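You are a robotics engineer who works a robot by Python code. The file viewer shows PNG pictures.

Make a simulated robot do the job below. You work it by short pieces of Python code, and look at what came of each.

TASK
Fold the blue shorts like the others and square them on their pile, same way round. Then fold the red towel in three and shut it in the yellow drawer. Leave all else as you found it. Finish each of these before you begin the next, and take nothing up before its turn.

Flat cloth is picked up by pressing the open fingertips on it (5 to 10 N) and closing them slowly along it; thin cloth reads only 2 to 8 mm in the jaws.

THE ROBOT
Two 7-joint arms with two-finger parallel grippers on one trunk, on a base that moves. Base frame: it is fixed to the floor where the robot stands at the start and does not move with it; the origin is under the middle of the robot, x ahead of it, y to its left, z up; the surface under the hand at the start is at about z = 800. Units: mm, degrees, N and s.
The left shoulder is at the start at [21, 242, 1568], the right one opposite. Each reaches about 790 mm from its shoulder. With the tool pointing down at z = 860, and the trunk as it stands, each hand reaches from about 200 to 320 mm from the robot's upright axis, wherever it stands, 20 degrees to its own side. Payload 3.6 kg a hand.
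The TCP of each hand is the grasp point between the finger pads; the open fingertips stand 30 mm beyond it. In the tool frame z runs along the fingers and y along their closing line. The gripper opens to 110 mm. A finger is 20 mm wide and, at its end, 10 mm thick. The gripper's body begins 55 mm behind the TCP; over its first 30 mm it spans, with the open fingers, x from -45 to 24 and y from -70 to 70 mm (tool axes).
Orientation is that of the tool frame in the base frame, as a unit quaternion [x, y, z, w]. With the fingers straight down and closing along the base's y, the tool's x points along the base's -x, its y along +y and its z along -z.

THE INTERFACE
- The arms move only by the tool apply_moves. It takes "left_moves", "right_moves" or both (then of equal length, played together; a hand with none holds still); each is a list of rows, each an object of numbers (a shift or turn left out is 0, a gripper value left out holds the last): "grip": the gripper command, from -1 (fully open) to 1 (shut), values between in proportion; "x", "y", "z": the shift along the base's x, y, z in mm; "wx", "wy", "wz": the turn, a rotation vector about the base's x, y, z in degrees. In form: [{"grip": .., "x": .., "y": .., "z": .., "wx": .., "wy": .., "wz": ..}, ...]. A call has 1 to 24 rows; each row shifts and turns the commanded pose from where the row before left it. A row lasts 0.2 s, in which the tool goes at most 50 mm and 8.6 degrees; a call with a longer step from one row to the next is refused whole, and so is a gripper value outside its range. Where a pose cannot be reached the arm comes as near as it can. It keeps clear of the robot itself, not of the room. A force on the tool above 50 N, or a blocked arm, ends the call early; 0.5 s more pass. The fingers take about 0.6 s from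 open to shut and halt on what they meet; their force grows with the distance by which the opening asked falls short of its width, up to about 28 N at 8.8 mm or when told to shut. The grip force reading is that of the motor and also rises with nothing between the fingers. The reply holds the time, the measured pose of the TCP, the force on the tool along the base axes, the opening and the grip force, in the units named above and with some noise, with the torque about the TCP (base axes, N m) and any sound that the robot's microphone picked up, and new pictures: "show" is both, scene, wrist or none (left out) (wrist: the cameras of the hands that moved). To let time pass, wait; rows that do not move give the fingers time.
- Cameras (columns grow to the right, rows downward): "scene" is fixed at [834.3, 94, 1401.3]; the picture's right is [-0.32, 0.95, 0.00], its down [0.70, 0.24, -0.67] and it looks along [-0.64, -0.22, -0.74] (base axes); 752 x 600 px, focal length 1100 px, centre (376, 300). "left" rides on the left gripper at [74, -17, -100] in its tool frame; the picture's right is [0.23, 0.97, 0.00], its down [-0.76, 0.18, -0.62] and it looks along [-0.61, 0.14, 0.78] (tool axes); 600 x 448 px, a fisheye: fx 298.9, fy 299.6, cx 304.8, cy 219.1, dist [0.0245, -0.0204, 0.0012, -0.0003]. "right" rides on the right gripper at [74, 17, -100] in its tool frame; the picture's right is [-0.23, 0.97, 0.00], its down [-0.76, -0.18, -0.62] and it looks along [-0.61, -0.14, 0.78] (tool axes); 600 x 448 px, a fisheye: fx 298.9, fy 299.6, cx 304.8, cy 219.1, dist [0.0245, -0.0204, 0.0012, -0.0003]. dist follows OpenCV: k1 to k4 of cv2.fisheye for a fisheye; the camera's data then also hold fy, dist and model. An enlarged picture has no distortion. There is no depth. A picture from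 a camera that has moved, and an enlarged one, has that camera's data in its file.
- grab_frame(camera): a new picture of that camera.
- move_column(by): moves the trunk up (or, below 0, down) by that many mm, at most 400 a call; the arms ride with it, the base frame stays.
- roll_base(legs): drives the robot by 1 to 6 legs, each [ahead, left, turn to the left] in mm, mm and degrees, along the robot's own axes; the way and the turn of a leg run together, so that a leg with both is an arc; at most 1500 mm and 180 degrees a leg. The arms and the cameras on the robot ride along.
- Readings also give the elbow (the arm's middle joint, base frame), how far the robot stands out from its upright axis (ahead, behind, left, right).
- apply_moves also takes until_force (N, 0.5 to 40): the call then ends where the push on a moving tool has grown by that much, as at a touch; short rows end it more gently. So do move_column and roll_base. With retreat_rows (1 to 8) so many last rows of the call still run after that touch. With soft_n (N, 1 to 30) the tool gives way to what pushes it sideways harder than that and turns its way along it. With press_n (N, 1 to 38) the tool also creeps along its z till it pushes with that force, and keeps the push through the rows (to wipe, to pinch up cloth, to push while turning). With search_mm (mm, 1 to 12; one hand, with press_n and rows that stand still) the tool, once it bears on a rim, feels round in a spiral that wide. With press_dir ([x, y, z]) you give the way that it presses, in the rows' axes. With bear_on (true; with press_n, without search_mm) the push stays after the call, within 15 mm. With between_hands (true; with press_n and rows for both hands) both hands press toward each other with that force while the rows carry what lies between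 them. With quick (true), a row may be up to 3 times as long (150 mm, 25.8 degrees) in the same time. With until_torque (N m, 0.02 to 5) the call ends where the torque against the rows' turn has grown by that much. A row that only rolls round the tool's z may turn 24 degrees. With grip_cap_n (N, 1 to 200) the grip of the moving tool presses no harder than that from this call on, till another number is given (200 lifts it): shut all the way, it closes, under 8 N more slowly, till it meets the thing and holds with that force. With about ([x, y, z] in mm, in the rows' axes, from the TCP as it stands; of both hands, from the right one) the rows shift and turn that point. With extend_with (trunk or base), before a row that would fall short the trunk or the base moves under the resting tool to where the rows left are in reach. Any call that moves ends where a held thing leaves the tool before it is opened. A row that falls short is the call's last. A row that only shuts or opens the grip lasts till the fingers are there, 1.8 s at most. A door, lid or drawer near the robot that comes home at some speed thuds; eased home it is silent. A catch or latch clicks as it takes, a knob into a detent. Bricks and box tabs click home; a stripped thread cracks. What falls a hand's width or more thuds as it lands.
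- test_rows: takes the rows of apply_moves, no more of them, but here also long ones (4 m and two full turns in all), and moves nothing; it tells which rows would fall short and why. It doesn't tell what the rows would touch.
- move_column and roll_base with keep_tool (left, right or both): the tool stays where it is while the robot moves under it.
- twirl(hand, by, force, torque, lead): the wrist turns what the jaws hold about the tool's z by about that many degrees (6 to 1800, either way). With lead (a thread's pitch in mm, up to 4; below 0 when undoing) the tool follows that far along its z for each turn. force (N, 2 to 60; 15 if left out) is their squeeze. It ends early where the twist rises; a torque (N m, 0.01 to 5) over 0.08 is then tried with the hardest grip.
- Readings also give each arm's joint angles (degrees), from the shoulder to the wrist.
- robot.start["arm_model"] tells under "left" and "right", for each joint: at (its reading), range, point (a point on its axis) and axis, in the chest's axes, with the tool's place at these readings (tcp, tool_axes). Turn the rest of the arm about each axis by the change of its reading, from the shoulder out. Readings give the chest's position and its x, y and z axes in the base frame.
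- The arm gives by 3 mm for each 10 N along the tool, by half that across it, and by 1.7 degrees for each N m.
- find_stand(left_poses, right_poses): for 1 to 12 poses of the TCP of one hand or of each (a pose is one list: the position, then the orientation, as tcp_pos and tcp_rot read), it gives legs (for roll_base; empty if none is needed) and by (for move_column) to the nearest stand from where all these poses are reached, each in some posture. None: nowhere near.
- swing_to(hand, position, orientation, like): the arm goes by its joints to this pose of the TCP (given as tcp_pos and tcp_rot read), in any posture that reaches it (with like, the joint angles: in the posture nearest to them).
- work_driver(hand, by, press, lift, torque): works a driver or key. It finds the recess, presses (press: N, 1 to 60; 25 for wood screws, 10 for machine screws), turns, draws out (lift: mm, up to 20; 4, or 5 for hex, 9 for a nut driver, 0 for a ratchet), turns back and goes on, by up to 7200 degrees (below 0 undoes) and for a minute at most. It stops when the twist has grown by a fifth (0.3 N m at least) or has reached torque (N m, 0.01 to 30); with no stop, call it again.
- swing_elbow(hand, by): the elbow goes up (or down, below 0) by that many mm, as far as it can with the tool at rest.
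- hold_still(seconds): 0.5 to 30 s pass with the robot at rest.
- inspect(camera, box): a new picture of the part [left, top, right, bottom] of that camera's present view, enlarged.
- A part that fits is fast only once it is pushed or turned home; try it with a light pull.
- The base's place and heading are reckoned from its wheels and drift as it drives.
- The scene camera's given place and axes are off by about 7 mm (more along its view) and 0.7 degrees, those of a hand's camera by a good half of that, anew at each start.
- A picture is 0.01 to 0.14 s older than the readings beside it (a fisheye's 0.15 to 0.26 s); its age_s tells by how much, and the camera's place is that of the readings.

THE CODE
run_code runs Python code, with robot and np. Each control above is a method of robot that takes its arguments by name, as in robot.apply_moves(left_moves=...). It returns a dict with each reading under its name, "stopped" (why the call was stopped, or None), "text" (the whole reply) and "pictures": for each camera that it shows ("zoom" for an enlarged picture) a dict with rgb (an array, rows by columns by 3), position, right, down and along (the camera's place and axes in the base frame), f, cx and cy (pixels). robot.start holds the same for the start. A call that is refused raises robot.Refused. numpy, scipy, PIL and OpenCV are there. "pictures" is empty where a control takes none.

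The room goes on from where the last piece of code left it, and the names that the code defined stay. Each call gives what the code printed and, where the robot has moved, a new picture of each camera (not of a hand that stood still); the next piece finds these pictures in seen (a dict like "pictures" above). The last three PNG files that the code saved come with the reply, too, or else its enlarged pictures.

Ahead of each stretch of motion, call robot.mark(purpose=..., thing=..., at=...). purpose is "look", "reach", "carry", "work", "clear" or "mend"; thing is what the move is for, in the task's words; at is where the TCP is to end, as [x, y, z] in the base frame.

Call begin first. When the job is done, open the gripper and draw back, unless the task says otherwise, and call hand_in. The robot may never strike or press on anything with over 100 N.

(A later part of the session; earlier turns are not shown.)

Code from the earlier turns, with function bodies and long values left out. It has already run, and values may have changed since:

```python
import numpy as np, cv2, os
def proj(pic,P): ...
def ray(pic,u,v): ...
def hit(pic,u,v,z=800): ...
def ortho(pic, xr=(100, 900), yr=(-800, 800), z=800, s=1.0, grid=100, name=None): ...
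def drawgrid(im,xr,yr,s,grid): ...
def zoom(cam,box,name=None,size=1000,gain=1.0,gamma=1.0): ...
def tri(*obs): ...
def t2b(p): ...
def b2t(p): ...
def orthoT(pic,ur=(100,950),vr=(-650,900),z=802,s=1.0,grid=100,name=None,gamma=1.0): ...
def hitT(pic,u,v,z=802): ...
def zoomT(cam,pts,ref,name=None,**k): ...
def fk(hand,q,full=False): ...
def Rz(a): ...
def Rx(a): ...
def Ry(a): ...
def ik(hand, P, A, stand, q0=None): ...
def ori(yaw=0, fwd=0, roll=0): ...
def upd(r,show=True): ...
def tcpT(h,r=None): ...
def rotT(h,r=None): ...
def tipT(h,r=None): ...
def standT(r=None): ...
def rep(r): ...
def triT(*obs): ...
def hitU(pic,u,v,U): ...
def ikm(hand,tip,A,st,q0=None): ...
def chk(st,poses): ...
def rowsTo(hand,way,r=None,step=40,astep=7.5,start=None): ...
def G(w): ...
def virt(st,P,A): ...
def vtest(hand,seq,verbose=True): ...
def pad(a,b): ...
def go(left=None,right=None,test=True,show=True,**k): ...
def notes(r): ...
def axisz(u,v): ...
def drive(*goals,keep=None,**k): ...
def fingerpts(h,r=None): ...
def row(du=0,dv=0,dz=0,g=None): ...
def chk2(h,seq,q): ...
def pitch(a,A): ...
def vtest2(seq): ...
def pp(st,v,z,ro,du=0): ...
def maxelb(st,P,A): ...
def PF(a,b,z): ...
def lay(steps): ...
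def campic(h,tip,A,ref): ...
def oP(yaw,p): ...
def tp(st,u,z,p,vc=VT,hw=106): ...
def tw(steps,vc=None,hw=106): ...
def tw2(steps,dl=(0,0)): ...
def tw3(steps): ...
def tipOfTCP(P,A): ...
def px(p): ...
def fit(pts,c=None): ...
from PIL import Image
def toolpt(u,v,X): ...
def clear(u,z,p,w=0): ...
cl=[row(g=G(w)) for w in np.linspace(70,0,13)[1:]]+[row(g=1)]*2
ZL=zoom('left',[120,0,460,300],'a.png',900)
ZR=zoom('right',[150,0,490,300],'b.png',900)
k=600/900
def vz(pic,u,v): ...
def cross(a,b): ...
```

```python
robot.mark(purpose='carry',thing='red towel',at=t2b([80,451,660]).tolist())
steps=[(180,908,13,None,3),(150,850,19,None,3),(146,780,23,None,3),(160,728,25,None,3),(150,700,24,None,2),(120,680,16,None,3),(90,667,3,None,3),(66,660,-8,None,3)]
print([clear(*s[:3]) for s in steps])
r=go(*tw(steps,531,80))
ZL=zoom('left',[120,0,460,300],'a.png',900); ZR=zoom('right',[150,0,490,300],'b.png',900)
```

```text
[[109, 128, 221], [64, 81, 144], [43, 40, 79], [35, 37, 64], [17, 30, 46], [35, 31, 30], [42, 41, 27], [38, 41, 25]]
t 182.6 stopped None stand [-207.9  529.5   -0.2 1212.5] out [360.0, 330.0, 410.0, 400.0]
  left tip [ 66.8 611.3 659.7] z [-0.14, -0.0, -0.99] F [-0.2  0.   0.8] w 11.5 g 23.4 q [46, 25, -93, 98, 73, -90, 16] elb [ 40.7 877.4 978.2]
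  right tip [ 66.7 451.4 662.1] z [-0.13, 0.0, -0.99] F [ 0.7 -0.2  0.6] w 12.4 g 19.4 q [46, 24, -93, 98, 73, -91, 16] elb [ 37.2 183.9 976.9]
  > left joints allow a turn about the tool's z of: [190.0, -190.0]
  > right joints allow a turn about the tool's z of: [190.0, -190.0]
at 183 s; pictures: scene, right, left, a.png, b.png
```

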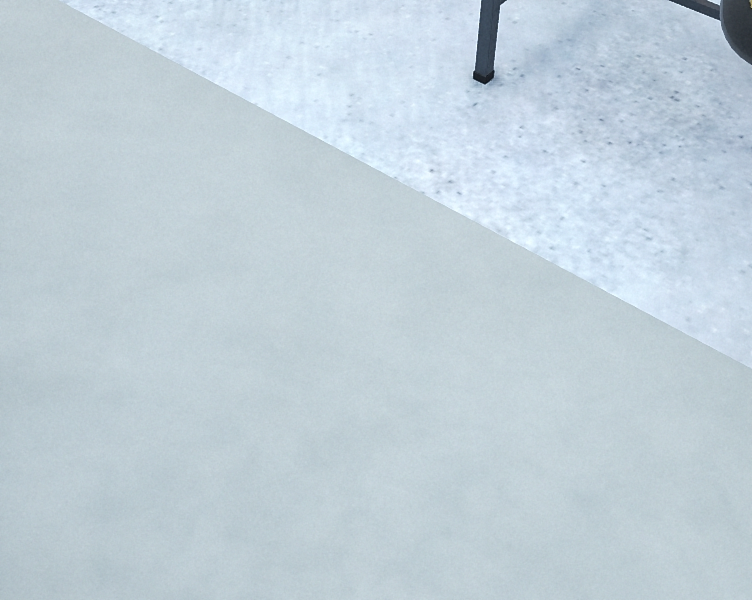

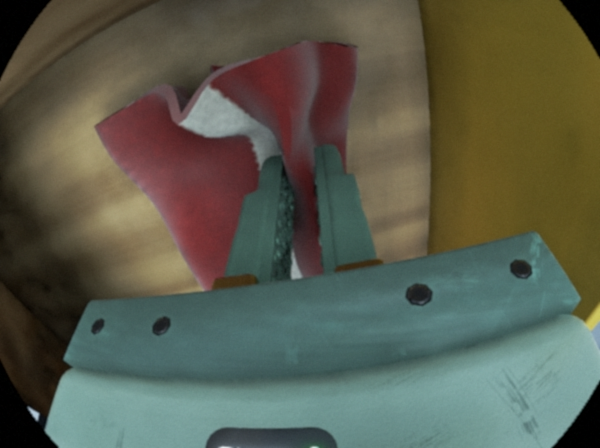

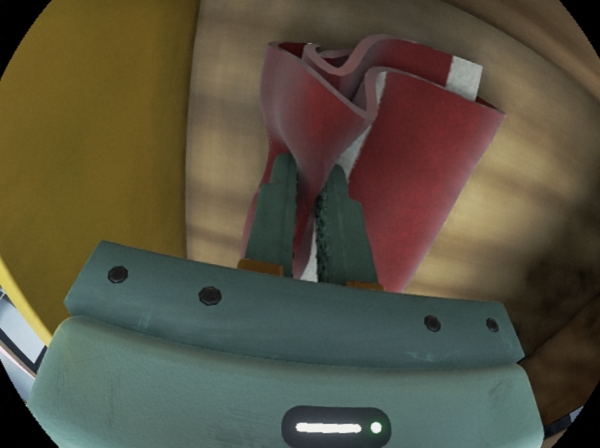

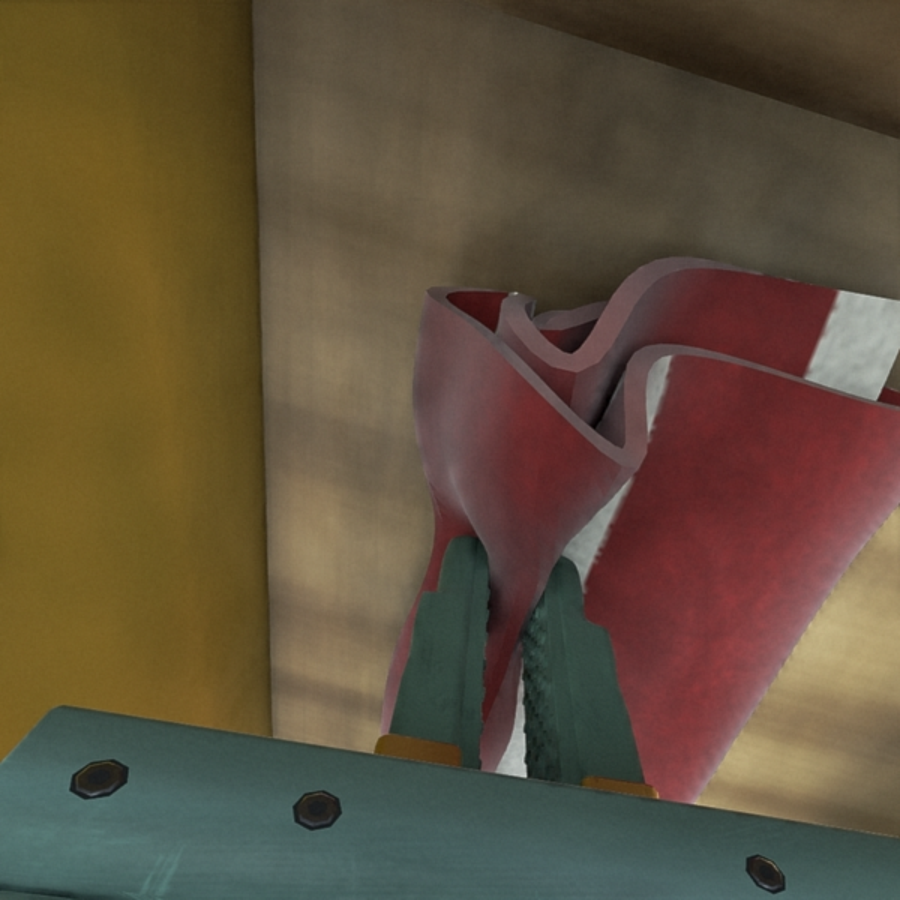

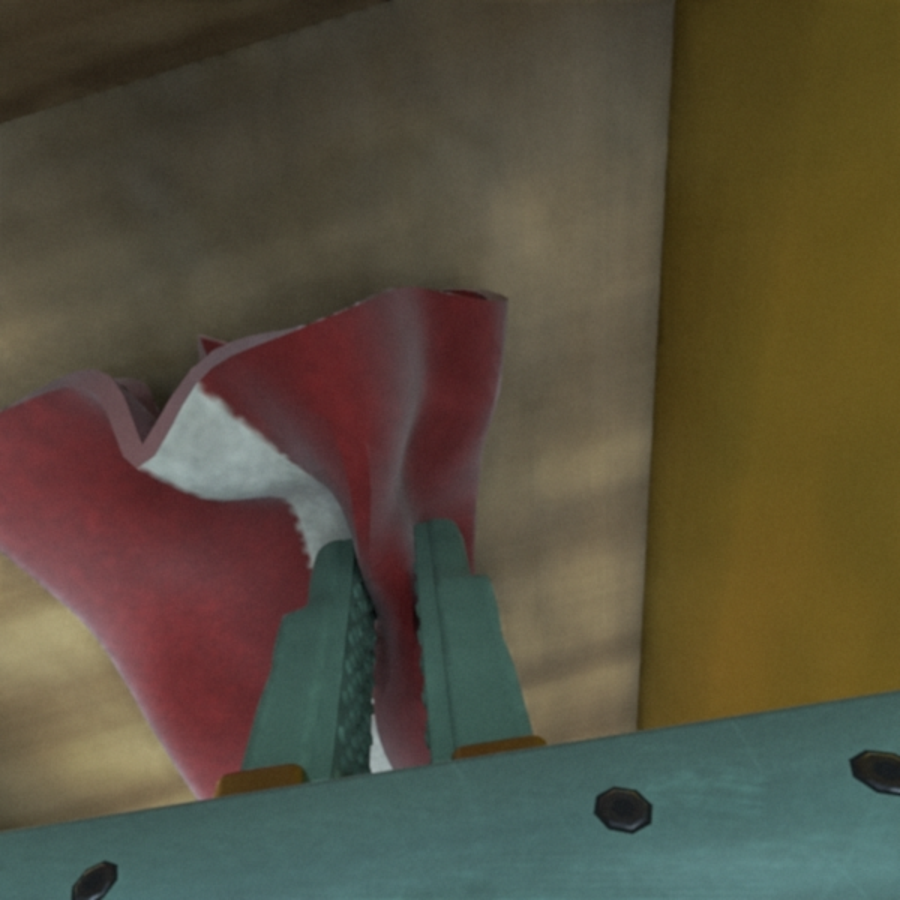

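```python
def uz(pic,u,v,kk=k):
    C=b2t(pic['position']); Q=hitT(pic,u*kk,v*kk,640); return C[[0,2]],(Q-C)[[0,2]],Q
print('front/floor L',cross(uz(ZL,265,450),(np.array([-12.2,635]),np.array([0.555,1]),0)),'R',cross(uz(ZR,652,450),(np.array([-16,635]),np.array([0.565,1]),0)))
pl=robot.grab_frame(camera='left')['pictures']['left']; pr=robot.grab_frame(camera='right')['pictures']['right']
print(b2t(pl['position']),b2t(pr['position']))
for z in (620,630,640):
    print(z,'side L',hitT(ZL,880*k,131*k,z),'side R',hitT(ZR,20*k,115*k,z),'back L',hitT(pl,560,325,z),'back R',hitT(pr,30,320,z))
    print('   far corner L',hitT(pl,504,114,z+6),'R',hitT(pr,96,126,z+6),'bottom corner R',hitT(ZR,201*k,337*k,z+2))
za=zoom('left',[240,15,420,135],'a.png',1000,gamma=0.7); zb=zoom('right',[150,20,370,150],'b.png',1000,gamma=0.7)
```

```text
front/floor L [  1.4 659.4] R [-11.3 643.4]
[ 67.5 685.3 790.8] [ 67.4 377.1 792.2]
620 side L [118.8 717.3 620. ] side R [119.2 343.4 620. ] back L [408.5 501.2 620. ] back R [455.8 554.8 620. ]
   far corner L [167.7 672.1 626. ] R [181.3 395.3 626. ] bottom corner R [100.1 390.1 622. ]
630 side L [115.8 715.4 630. ] side R [116.2 345.3 630. ] back L [388.5 512.  630. ] back R [433.2 544.5 630. ]
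   far corner L [161.7 672.9 636. ] R [174.4 394.2 636. ] bottom corner R [ 98.2 389.3 632. ]
640 side L [112.8 713.5 640. ] side R [113.2 347.3 640. ] back L [368.6 522.8 640. ] back R [410.7 534.1 640. ]
   far corner L [155.6 673.7 646. ] R [167.6 393.1 646. ] bottom corner R [ 96.2 388.6 642. ]
at 183 s; pictures: a.png, b.png
```

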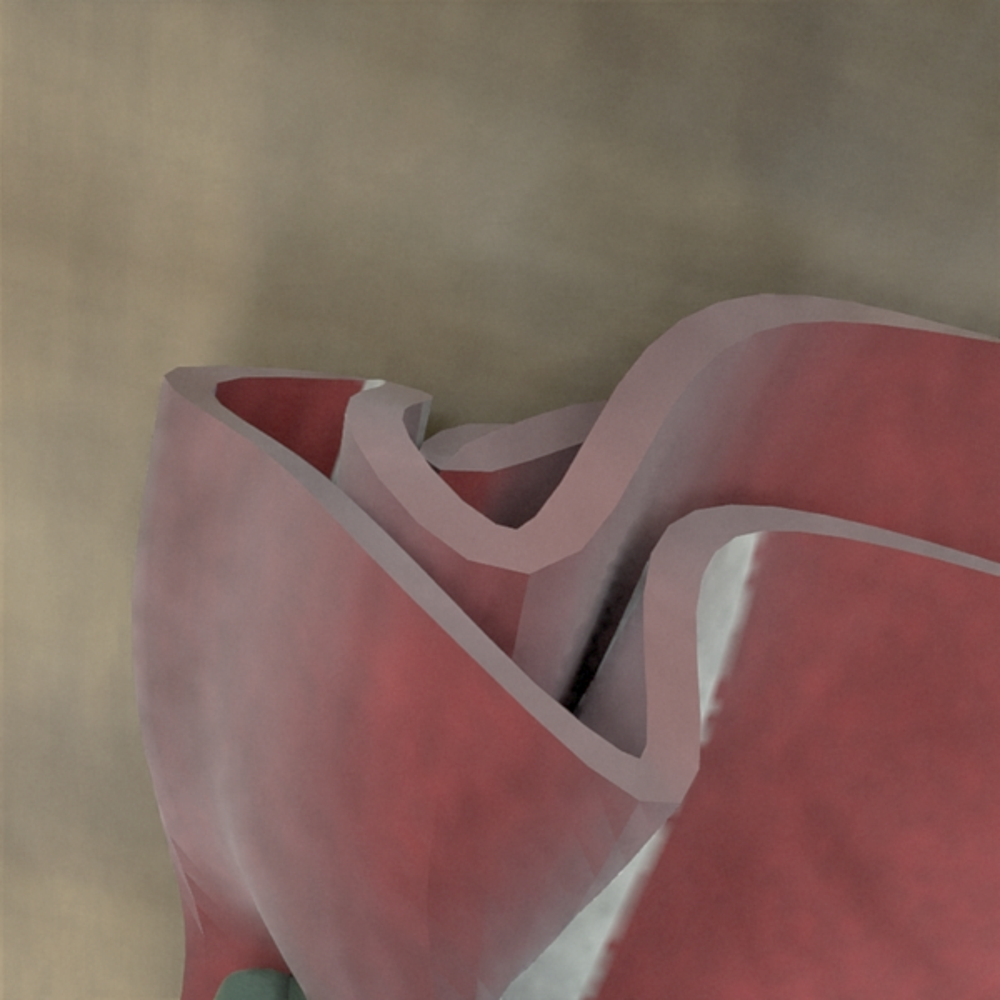

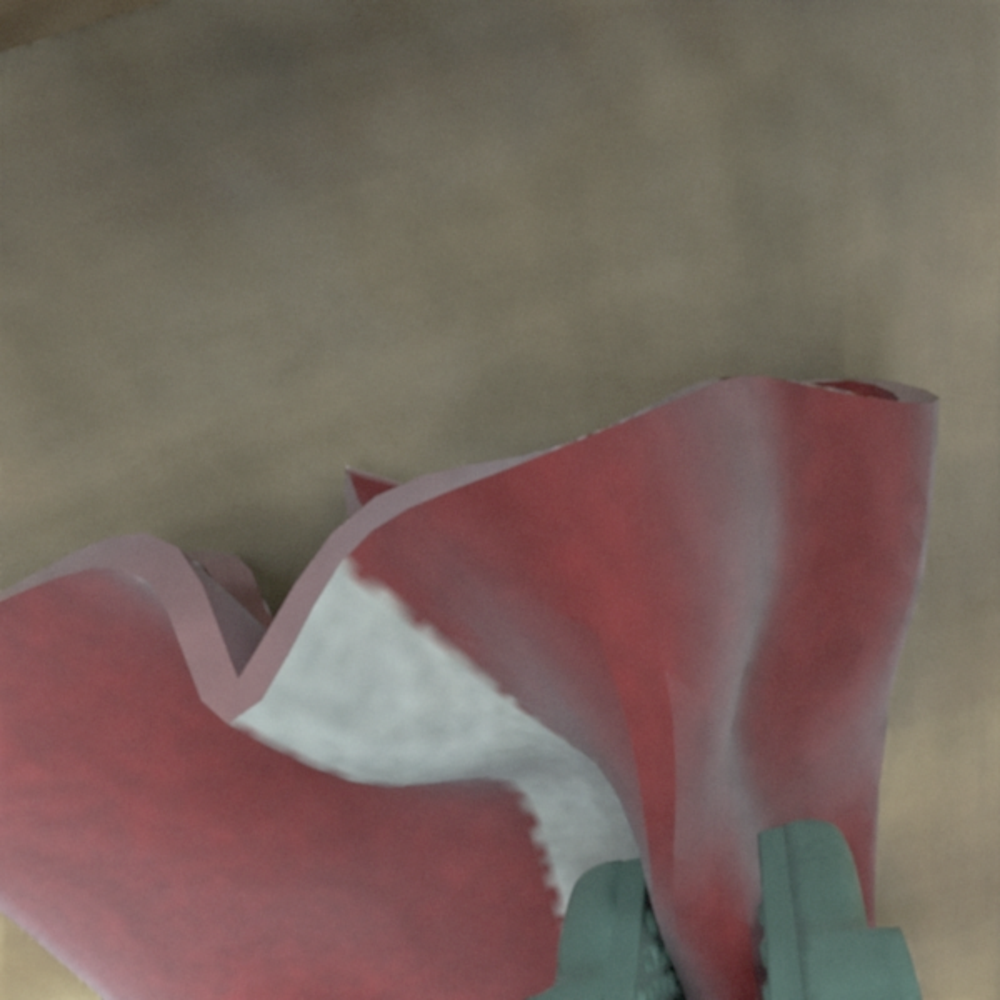

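```python
robot.mark(purpose='mend',thing='red towel',at=t2b([75,451,712]).tolist())
r=go(*tw([(70,672,-13,None,2),(72,685,-20,None,2)],531,80))
za=zoom('left',[200,0,460,220],'a.png',1000,gamma=0.7); zb=zoom('right',[130,0,390,220],'b.png',1000,gamma=0.7)
```

```text
t 183.9 stopped None stand [-208.   529.5   -0.2 1212.5] out [410.0, 330.0, 400.0, 400.0]
  left tip [ 71.5 610.8 685. ] z [-0.34, 0.0, -0.94] F [0. 0. 0.] w 11.5 g 23.0 q [50, 24, -91, 93, 93, -95, 11] elb [ 61.  868.4 992. ]
  right tip [ 71.2 450.5 686.7] z [-0.35, -0.0, -0.94] F [ 0.3 -0.1  0. ] w 12.2 g 19.4 q [50, 22, -90, 92, 94, -96, 10] elb [ 58.5 192.7 990.1]
  > left joints allow a turn about the tool's z of: [180.0, -160.0]
  > right joints allow a turn about the tool's z of: [160.0, -180.0]
at 184 s; pictures: scene, right, left, a.png, b.png
```

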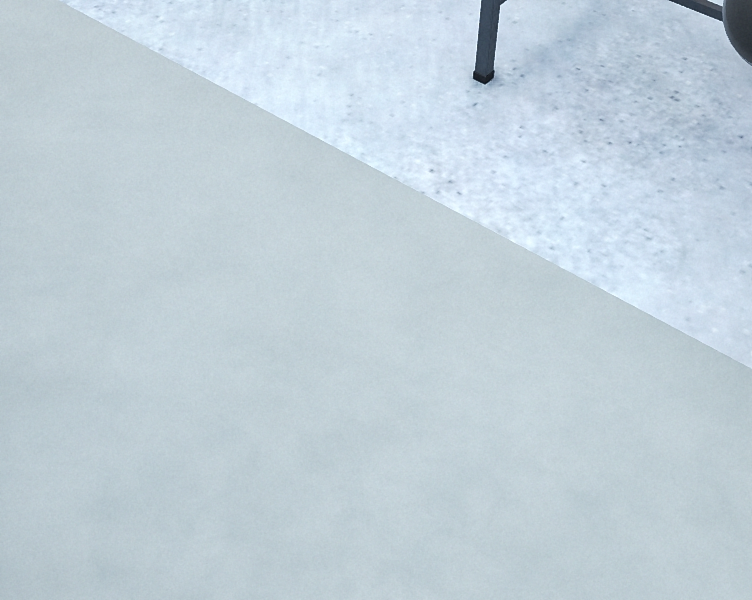

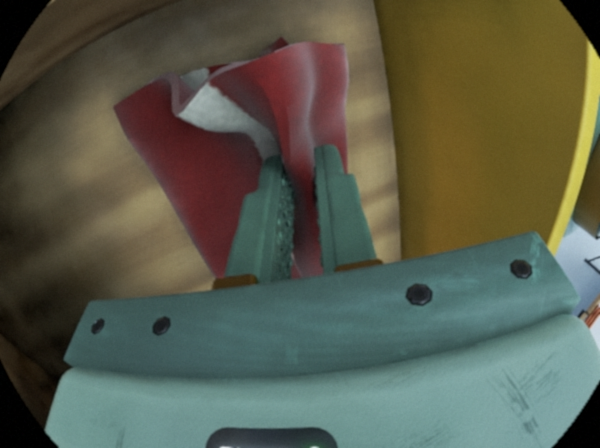

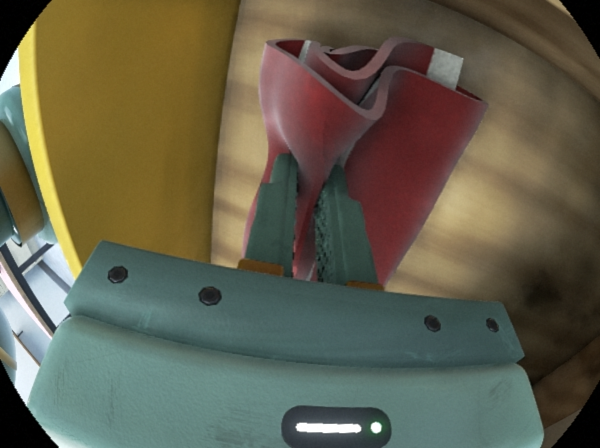

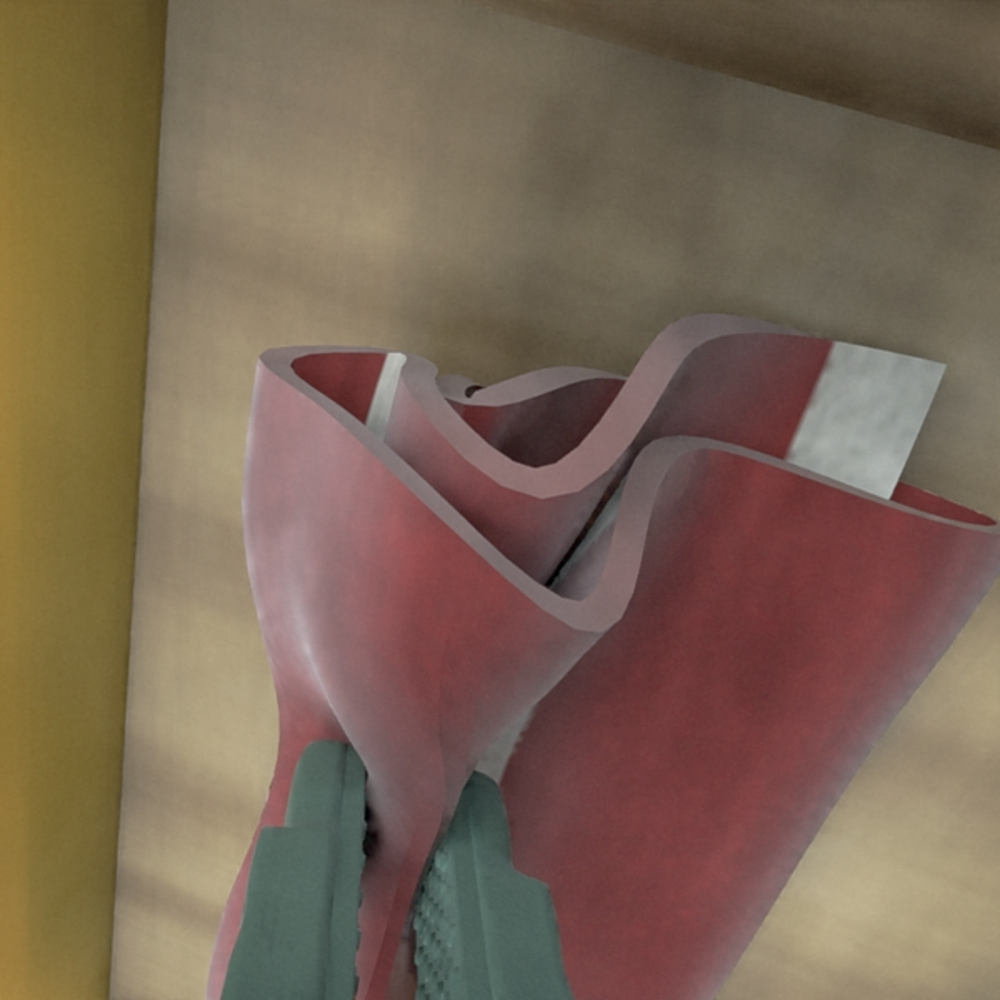

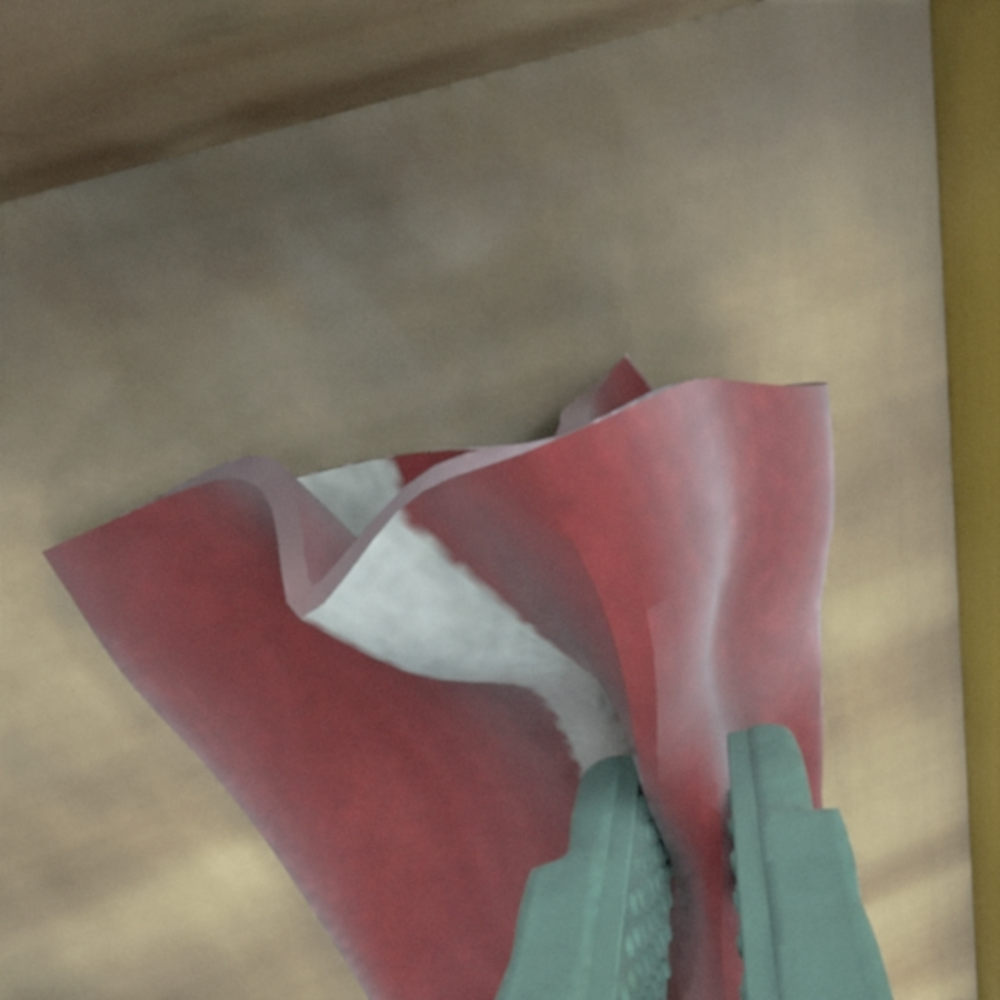

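```python
robot.mark(purpose='carry',thing='red towel',at=t2b([106,451,675]).tolist())
r=go(*tw([(80,677,-17,None,1),(92,666,-11,None,2),(102,657,-4,None,2)],531,80),show=False)
r=go(*tw([(106,650,0,None,1),(107,634,0,None,3)],531,80),until_force=4)
za=zoom('left',[180,0,460,240],'a.png',1000,gamma=0.7); zb=zoom('right',[150,0,430,240],'b.png',1000,gamma=0.7)
```

```text
> left joints allow a turn about the tool's z of: [190.0, -190.0]
  > right joints allow a turn about the tool's z of: [190.0, -190.0]
t 186.4 stopped stopped in row 2 (right hand): the force on the tool changed by as much as was asked; the commanded pose now lies on the row's line, as far along as the tool got stand [-207.9  529.5   -0.2 1212.4] out [380.0, 330.0, 410.0, 400.0]
  left tip [103.1 610.3 658.7] z [-0.05, -0.01, -1.0] F [-0.9 -0.6  4.8] w 11.3 g 22.1 q [46, 25, -92, 95, 69, -88, 14] elb [ 46.  874.8 981. ]
  right tip [103.4 451.7 659.5] z [-0.05, 0.01, -1.0] F [-0.6  0.4  4.5] w 12.4 g 19.8 q [47, 24, -92, 94, 70, -88, 14] elb [ 43.  188.2 979. ]
  > left joints allow a turn about the tool's z of: [200.0, -190.0]
  > right joints allow a turn about the tool's z of: [190.0, -190.0]
  > stopped in row 2 (right hand): the force on the tool changed by as much as was asked; the commanded pose now lies on the row's line, as far along as the tool got
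at 186 s; pictures: scene, right, left, a.png, b.png
```

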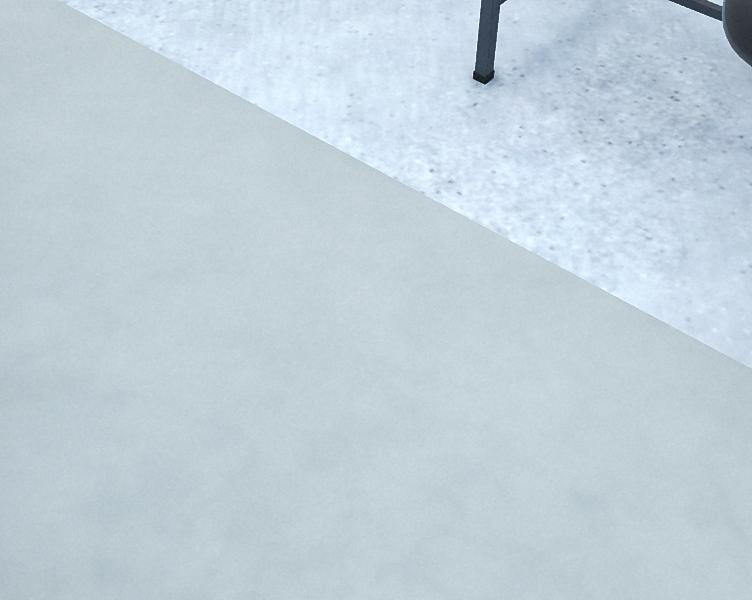

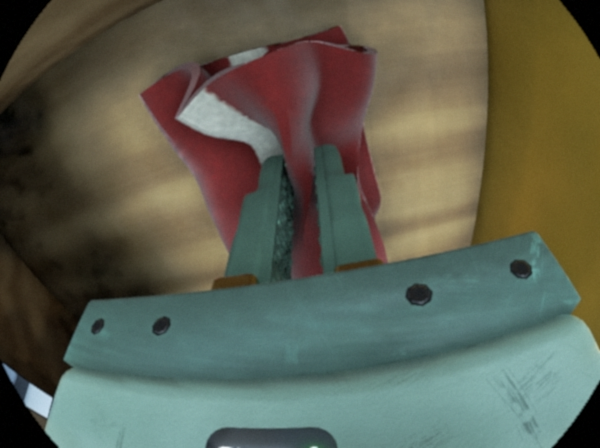

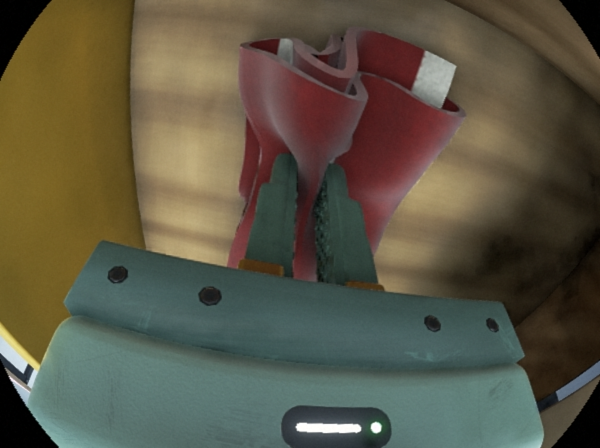

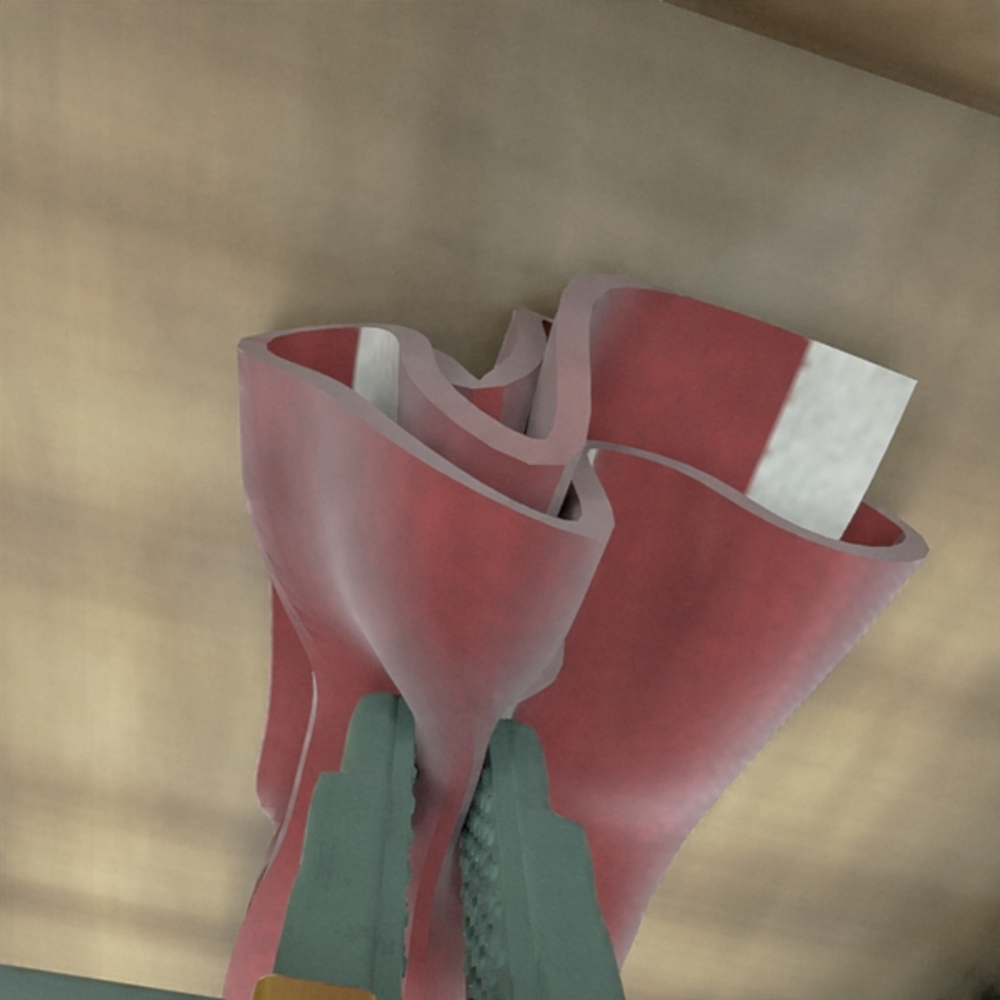

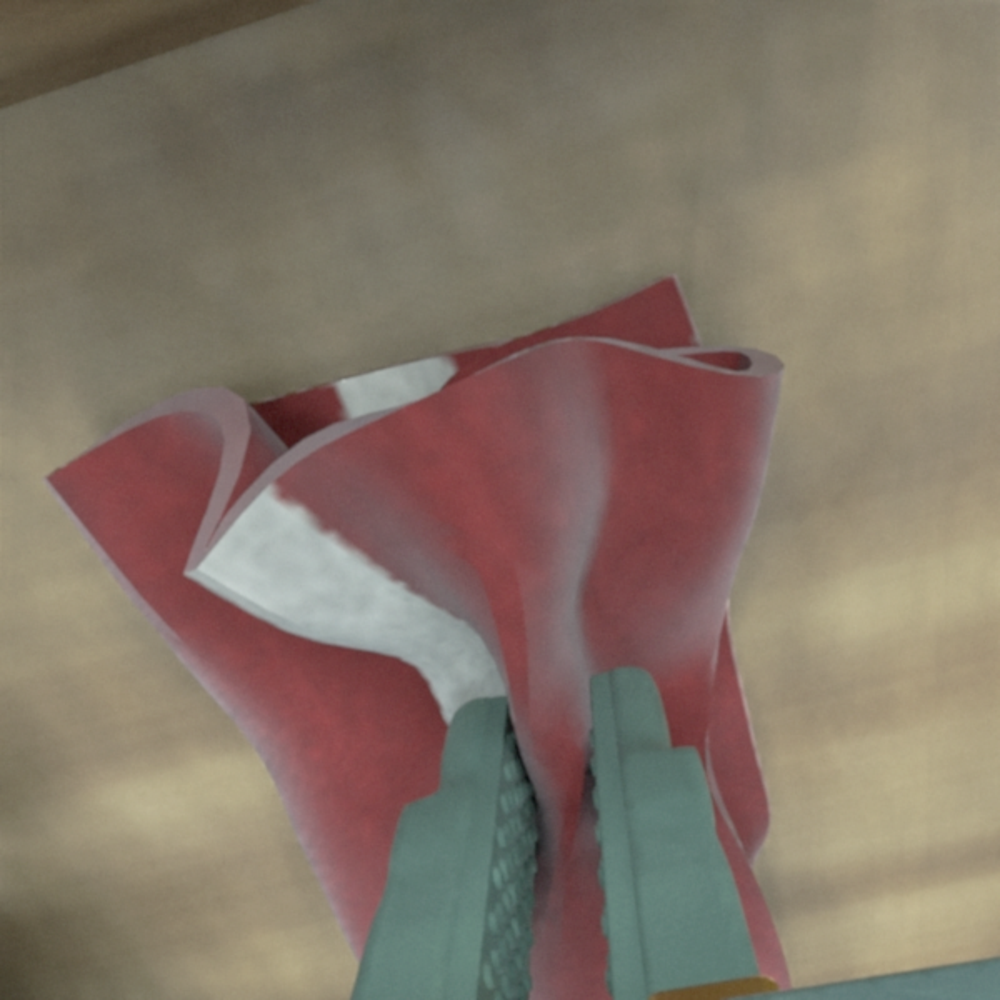

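```python
ZL=zoom('left',[150,0,520,320]); ZR=zoom('right',[100,0,470,320])
a=orthoT(ZL,(-30,230),(480,740),z=655,s=3,grid=20,gamma=0.7); b=orthoT(ZR,(-30,230),(330,590),z=655,s=3,grid=20,gamma=0.7)
Image.fromarray(np.hstack([a,b])).save('c.png')
```

```text
at 186 s; pictures: c.png
```

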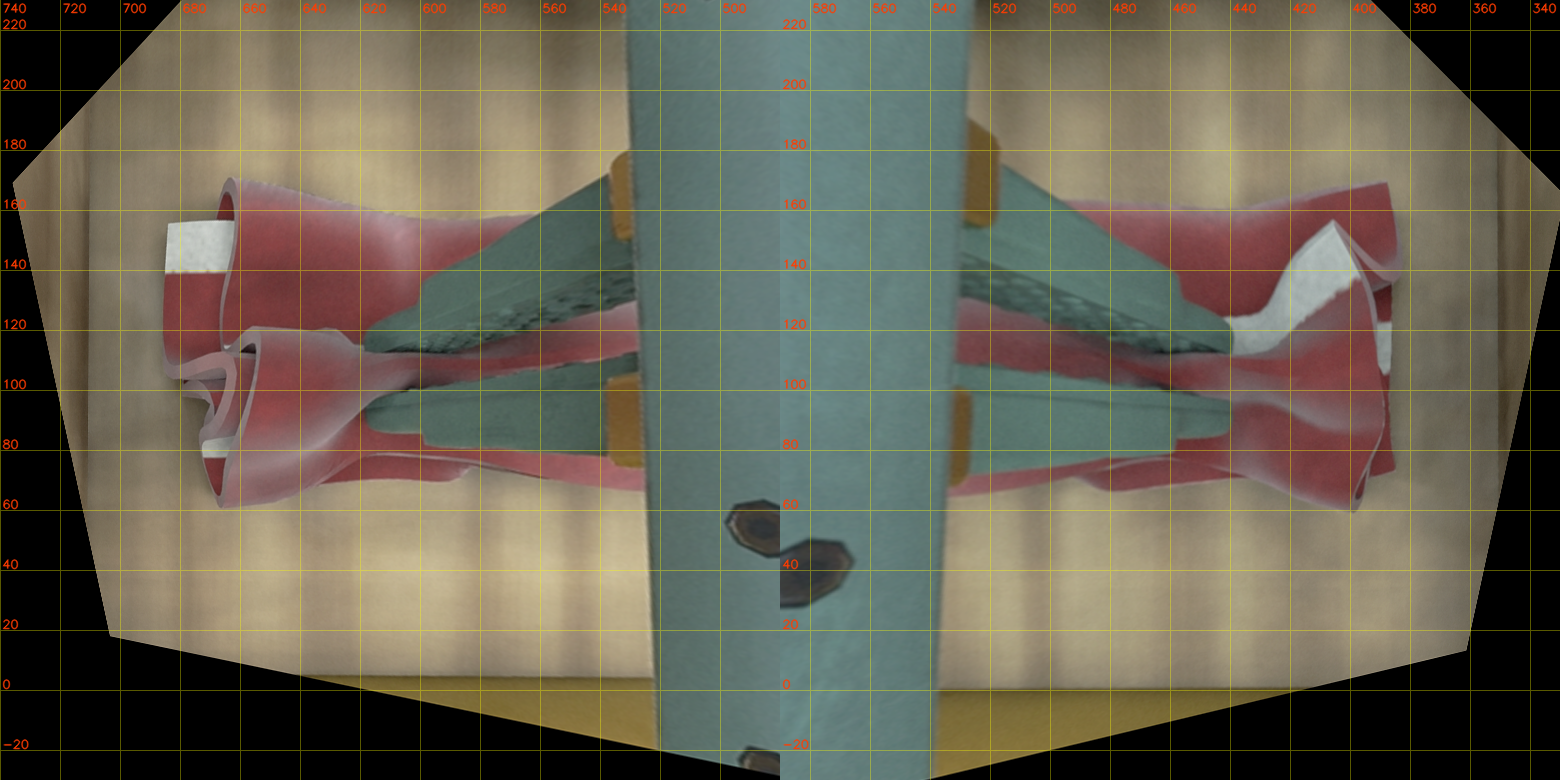

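```python
robot.mark(purpose='mend',thing='red towel',at=t2b([62,451,684]).tolist())
r=go(*tw([(97,662,-2,None,1),(82,662,-1,None,2),(70,658,0,None,2),(63,654,0,None,1)],531,80),until_force=6)
ZL=zoom('left',[150,0,520,320],'a.png',900,gamma=0.7); ZR=zoom('right',[90,0,460,320],'b.png',900,gamma=0.7)
a=orthoT(ZL,(-30,230),(480,740),z=648,s=3,grid=20,gamma=0.7); b=orthoT(ZR,(-30,230),(330,590),z=648,s=3,grid=20,gamma=0.7)
Image.fromarray(np.hstack([a,b])).save('c.png')
```

```text
t 189.2 stopped stopped in row 6 (right hand): the force on the tool changed by as much as was asked; the commanded pose now lies on the row's line, as far along as the tool got stand [-207.9  529.5   -0.2 1212.4] out [330.0, 330.0, 420.0, 410.0]
  left tip [ 63.  611.4 652.5] z [0.0, 0.0, -1.0] F [0.2 0.  1.4] w 11.0 g 21.7 q [42, 26, -95, 101, 61, -90, 22] elb [ 26.9 880.5 969. ]
  right tip [ 64.7 451.1 657.3] z [-0.01, -0.0, -1.0] F [ 1.3 -0.1  4.3] w 12.2 g 18.9 q [43, 25, -94, 101, 62, -91, 22] elb [ 26.  179.7 969. ]
  > left joints allow a turn about the tool's z of: [220.0, -200.0]
  > right joints allow a turn about the tool's z of: [190.0, -220.0]
  > stopped in row 6 (right hand): the force on the tool changed by as much as was asked; the commanded pose now lies on the row's line, as far along as the tool got
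at 189 s; pictures: scene, right, left, a.png, b.png, c.png
```

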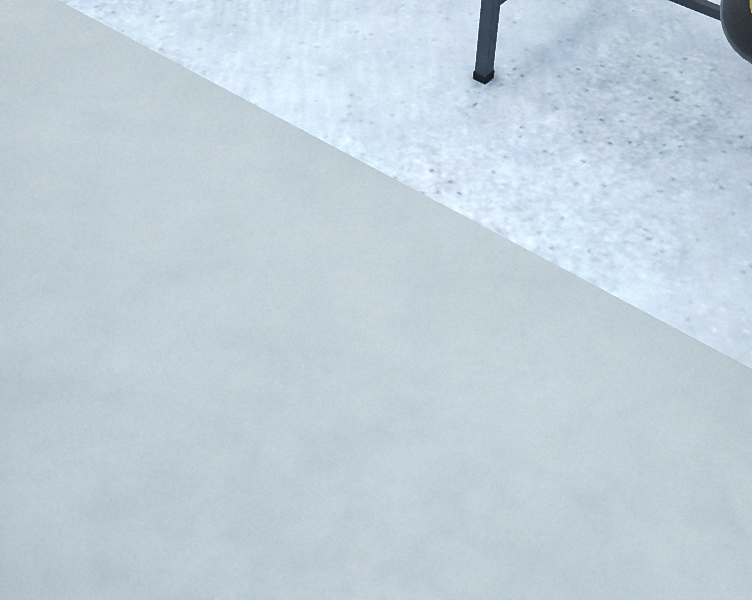

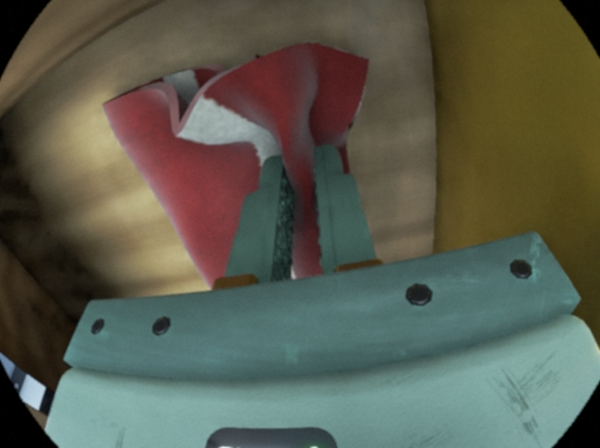

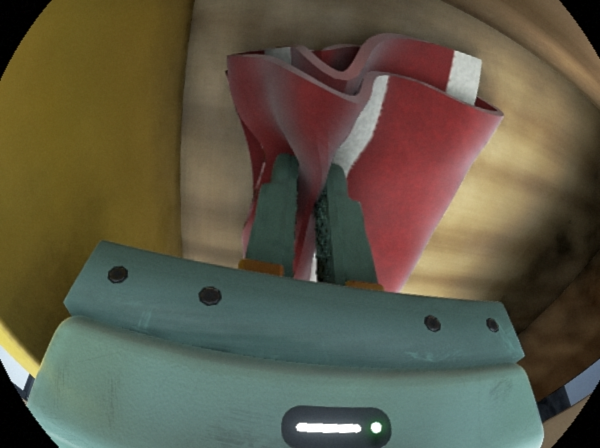

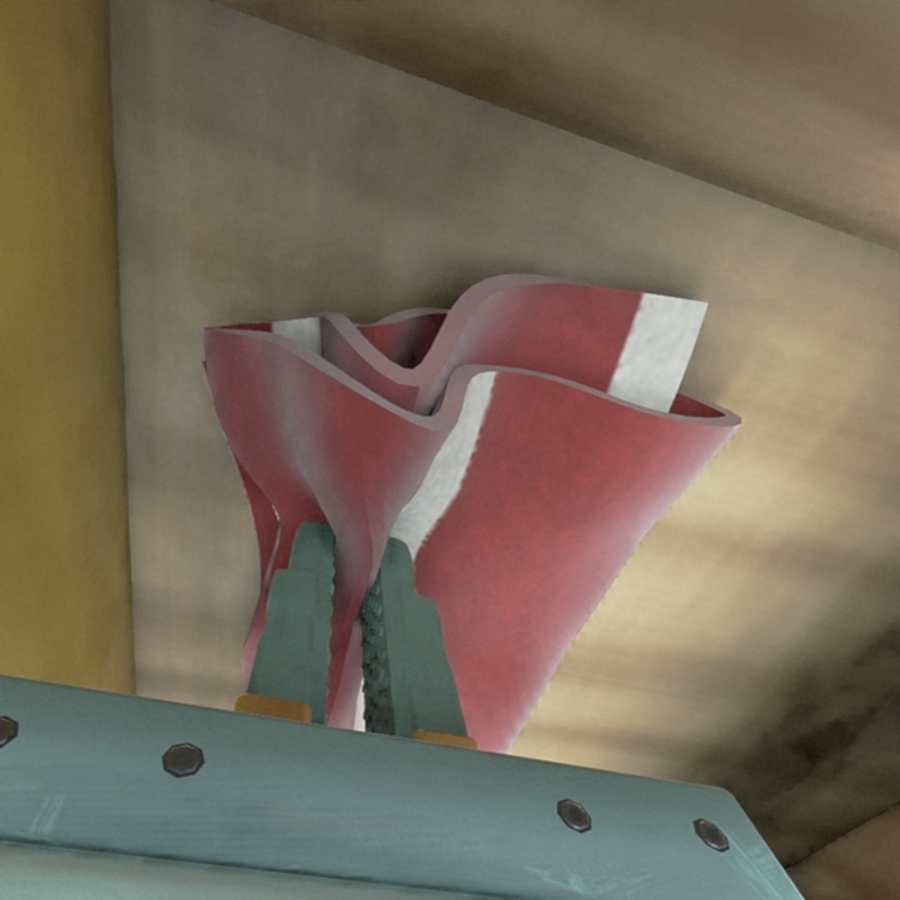

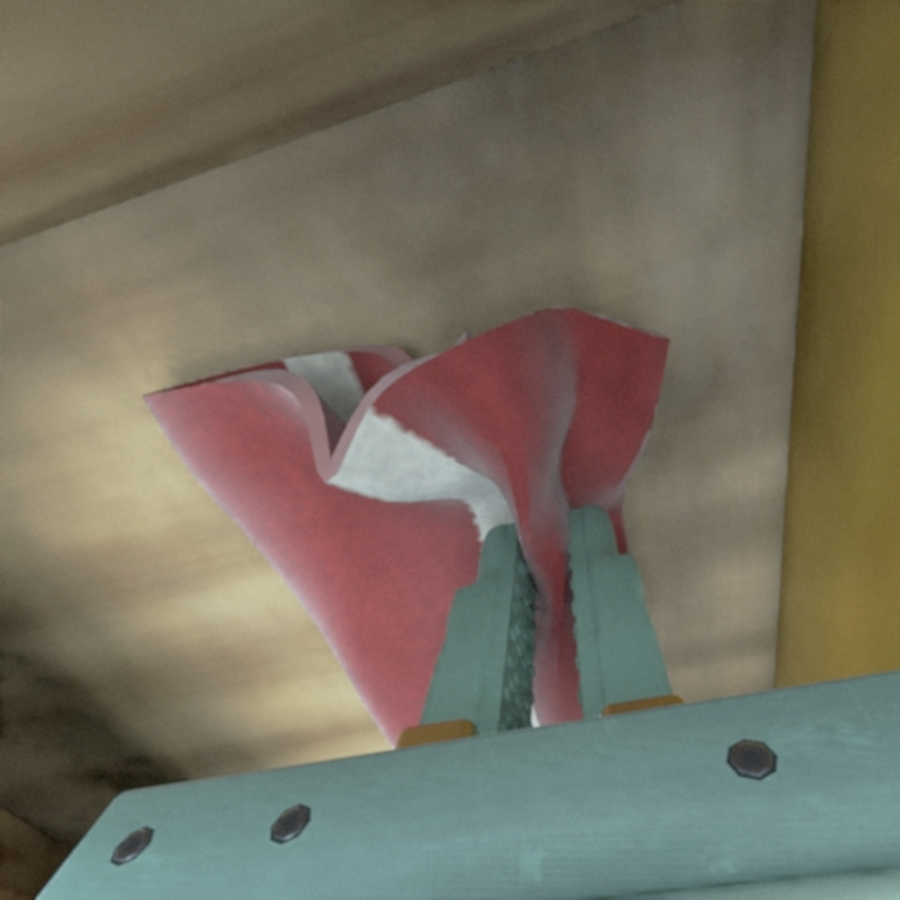

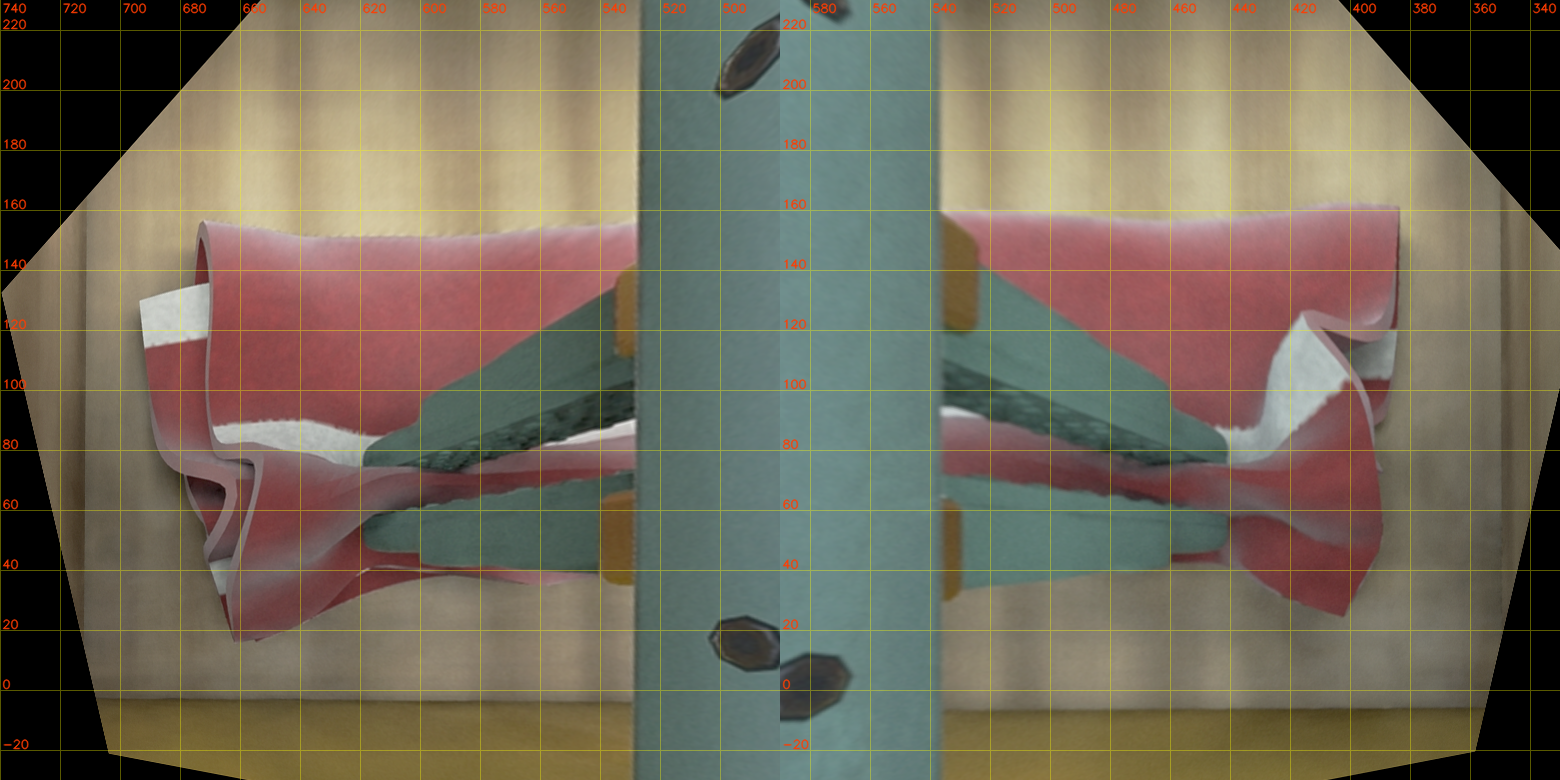

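```python
robot.mark(purpose='mend',thing='red towel',at=t2b([116,451,689]).tolist())
l=rowsTo('left',[((68,611,653),oP(-90,0),None,1),((116,611,653),oP(-90,0),None,6)])
rr=rowsTo('right',[((69,451,660),oP(90,0),None,1),((116,451,659),oP(90,0),None,6)])
r=go(l,rr,until_force=8)
ZL=zoom('left',[150,0,520,320],'a.png',900,gamma=0.7); ZR=zoom('right',[90,0,460,320],'b.png',900,gamma=0.7)
a=orthoT(ZL,(-10,250),(480,740),z=648,s=3,grid=20,gamma=0.7); b=orthoT(ZR,(-10,250),(330,590),z=648,s=3,grid=20,gamma=0.7)
Image.fromarray(np.hstack([a,b])).save('c.png')
```

```text
t 191.7 stopped None stand [-207.9  529.5   -0.2 1212.4] out [380.0, 330.0, 410.0, 400.0]
  left tip [116.6 610.7 652.9] z [-0.0, -0.0, -1.0] F [-0.8  0.5  1.7] w 11.0 g 22.1 q [46, 24, -92, 94, 66, -86, 14] elb [ 45.1 871.5 979.2]
  right tip [116.  451.2 658. ] z [-0.0, 0.0, -1.0] F [-0.8  0.   1.5] w 12.2 g 19.4 q [46, 23, -92, 94, 66, -88, 14] elb [ 42.7 189.1 978.7]
  > left joints allow a turn about the tool's z of: [200.0, -200.0]
  > right joints allow a turn about the tool's z of: [190.0, -200.0]
at 192 s; pictures: scene, right, left, a.png, b.png, c.png
```

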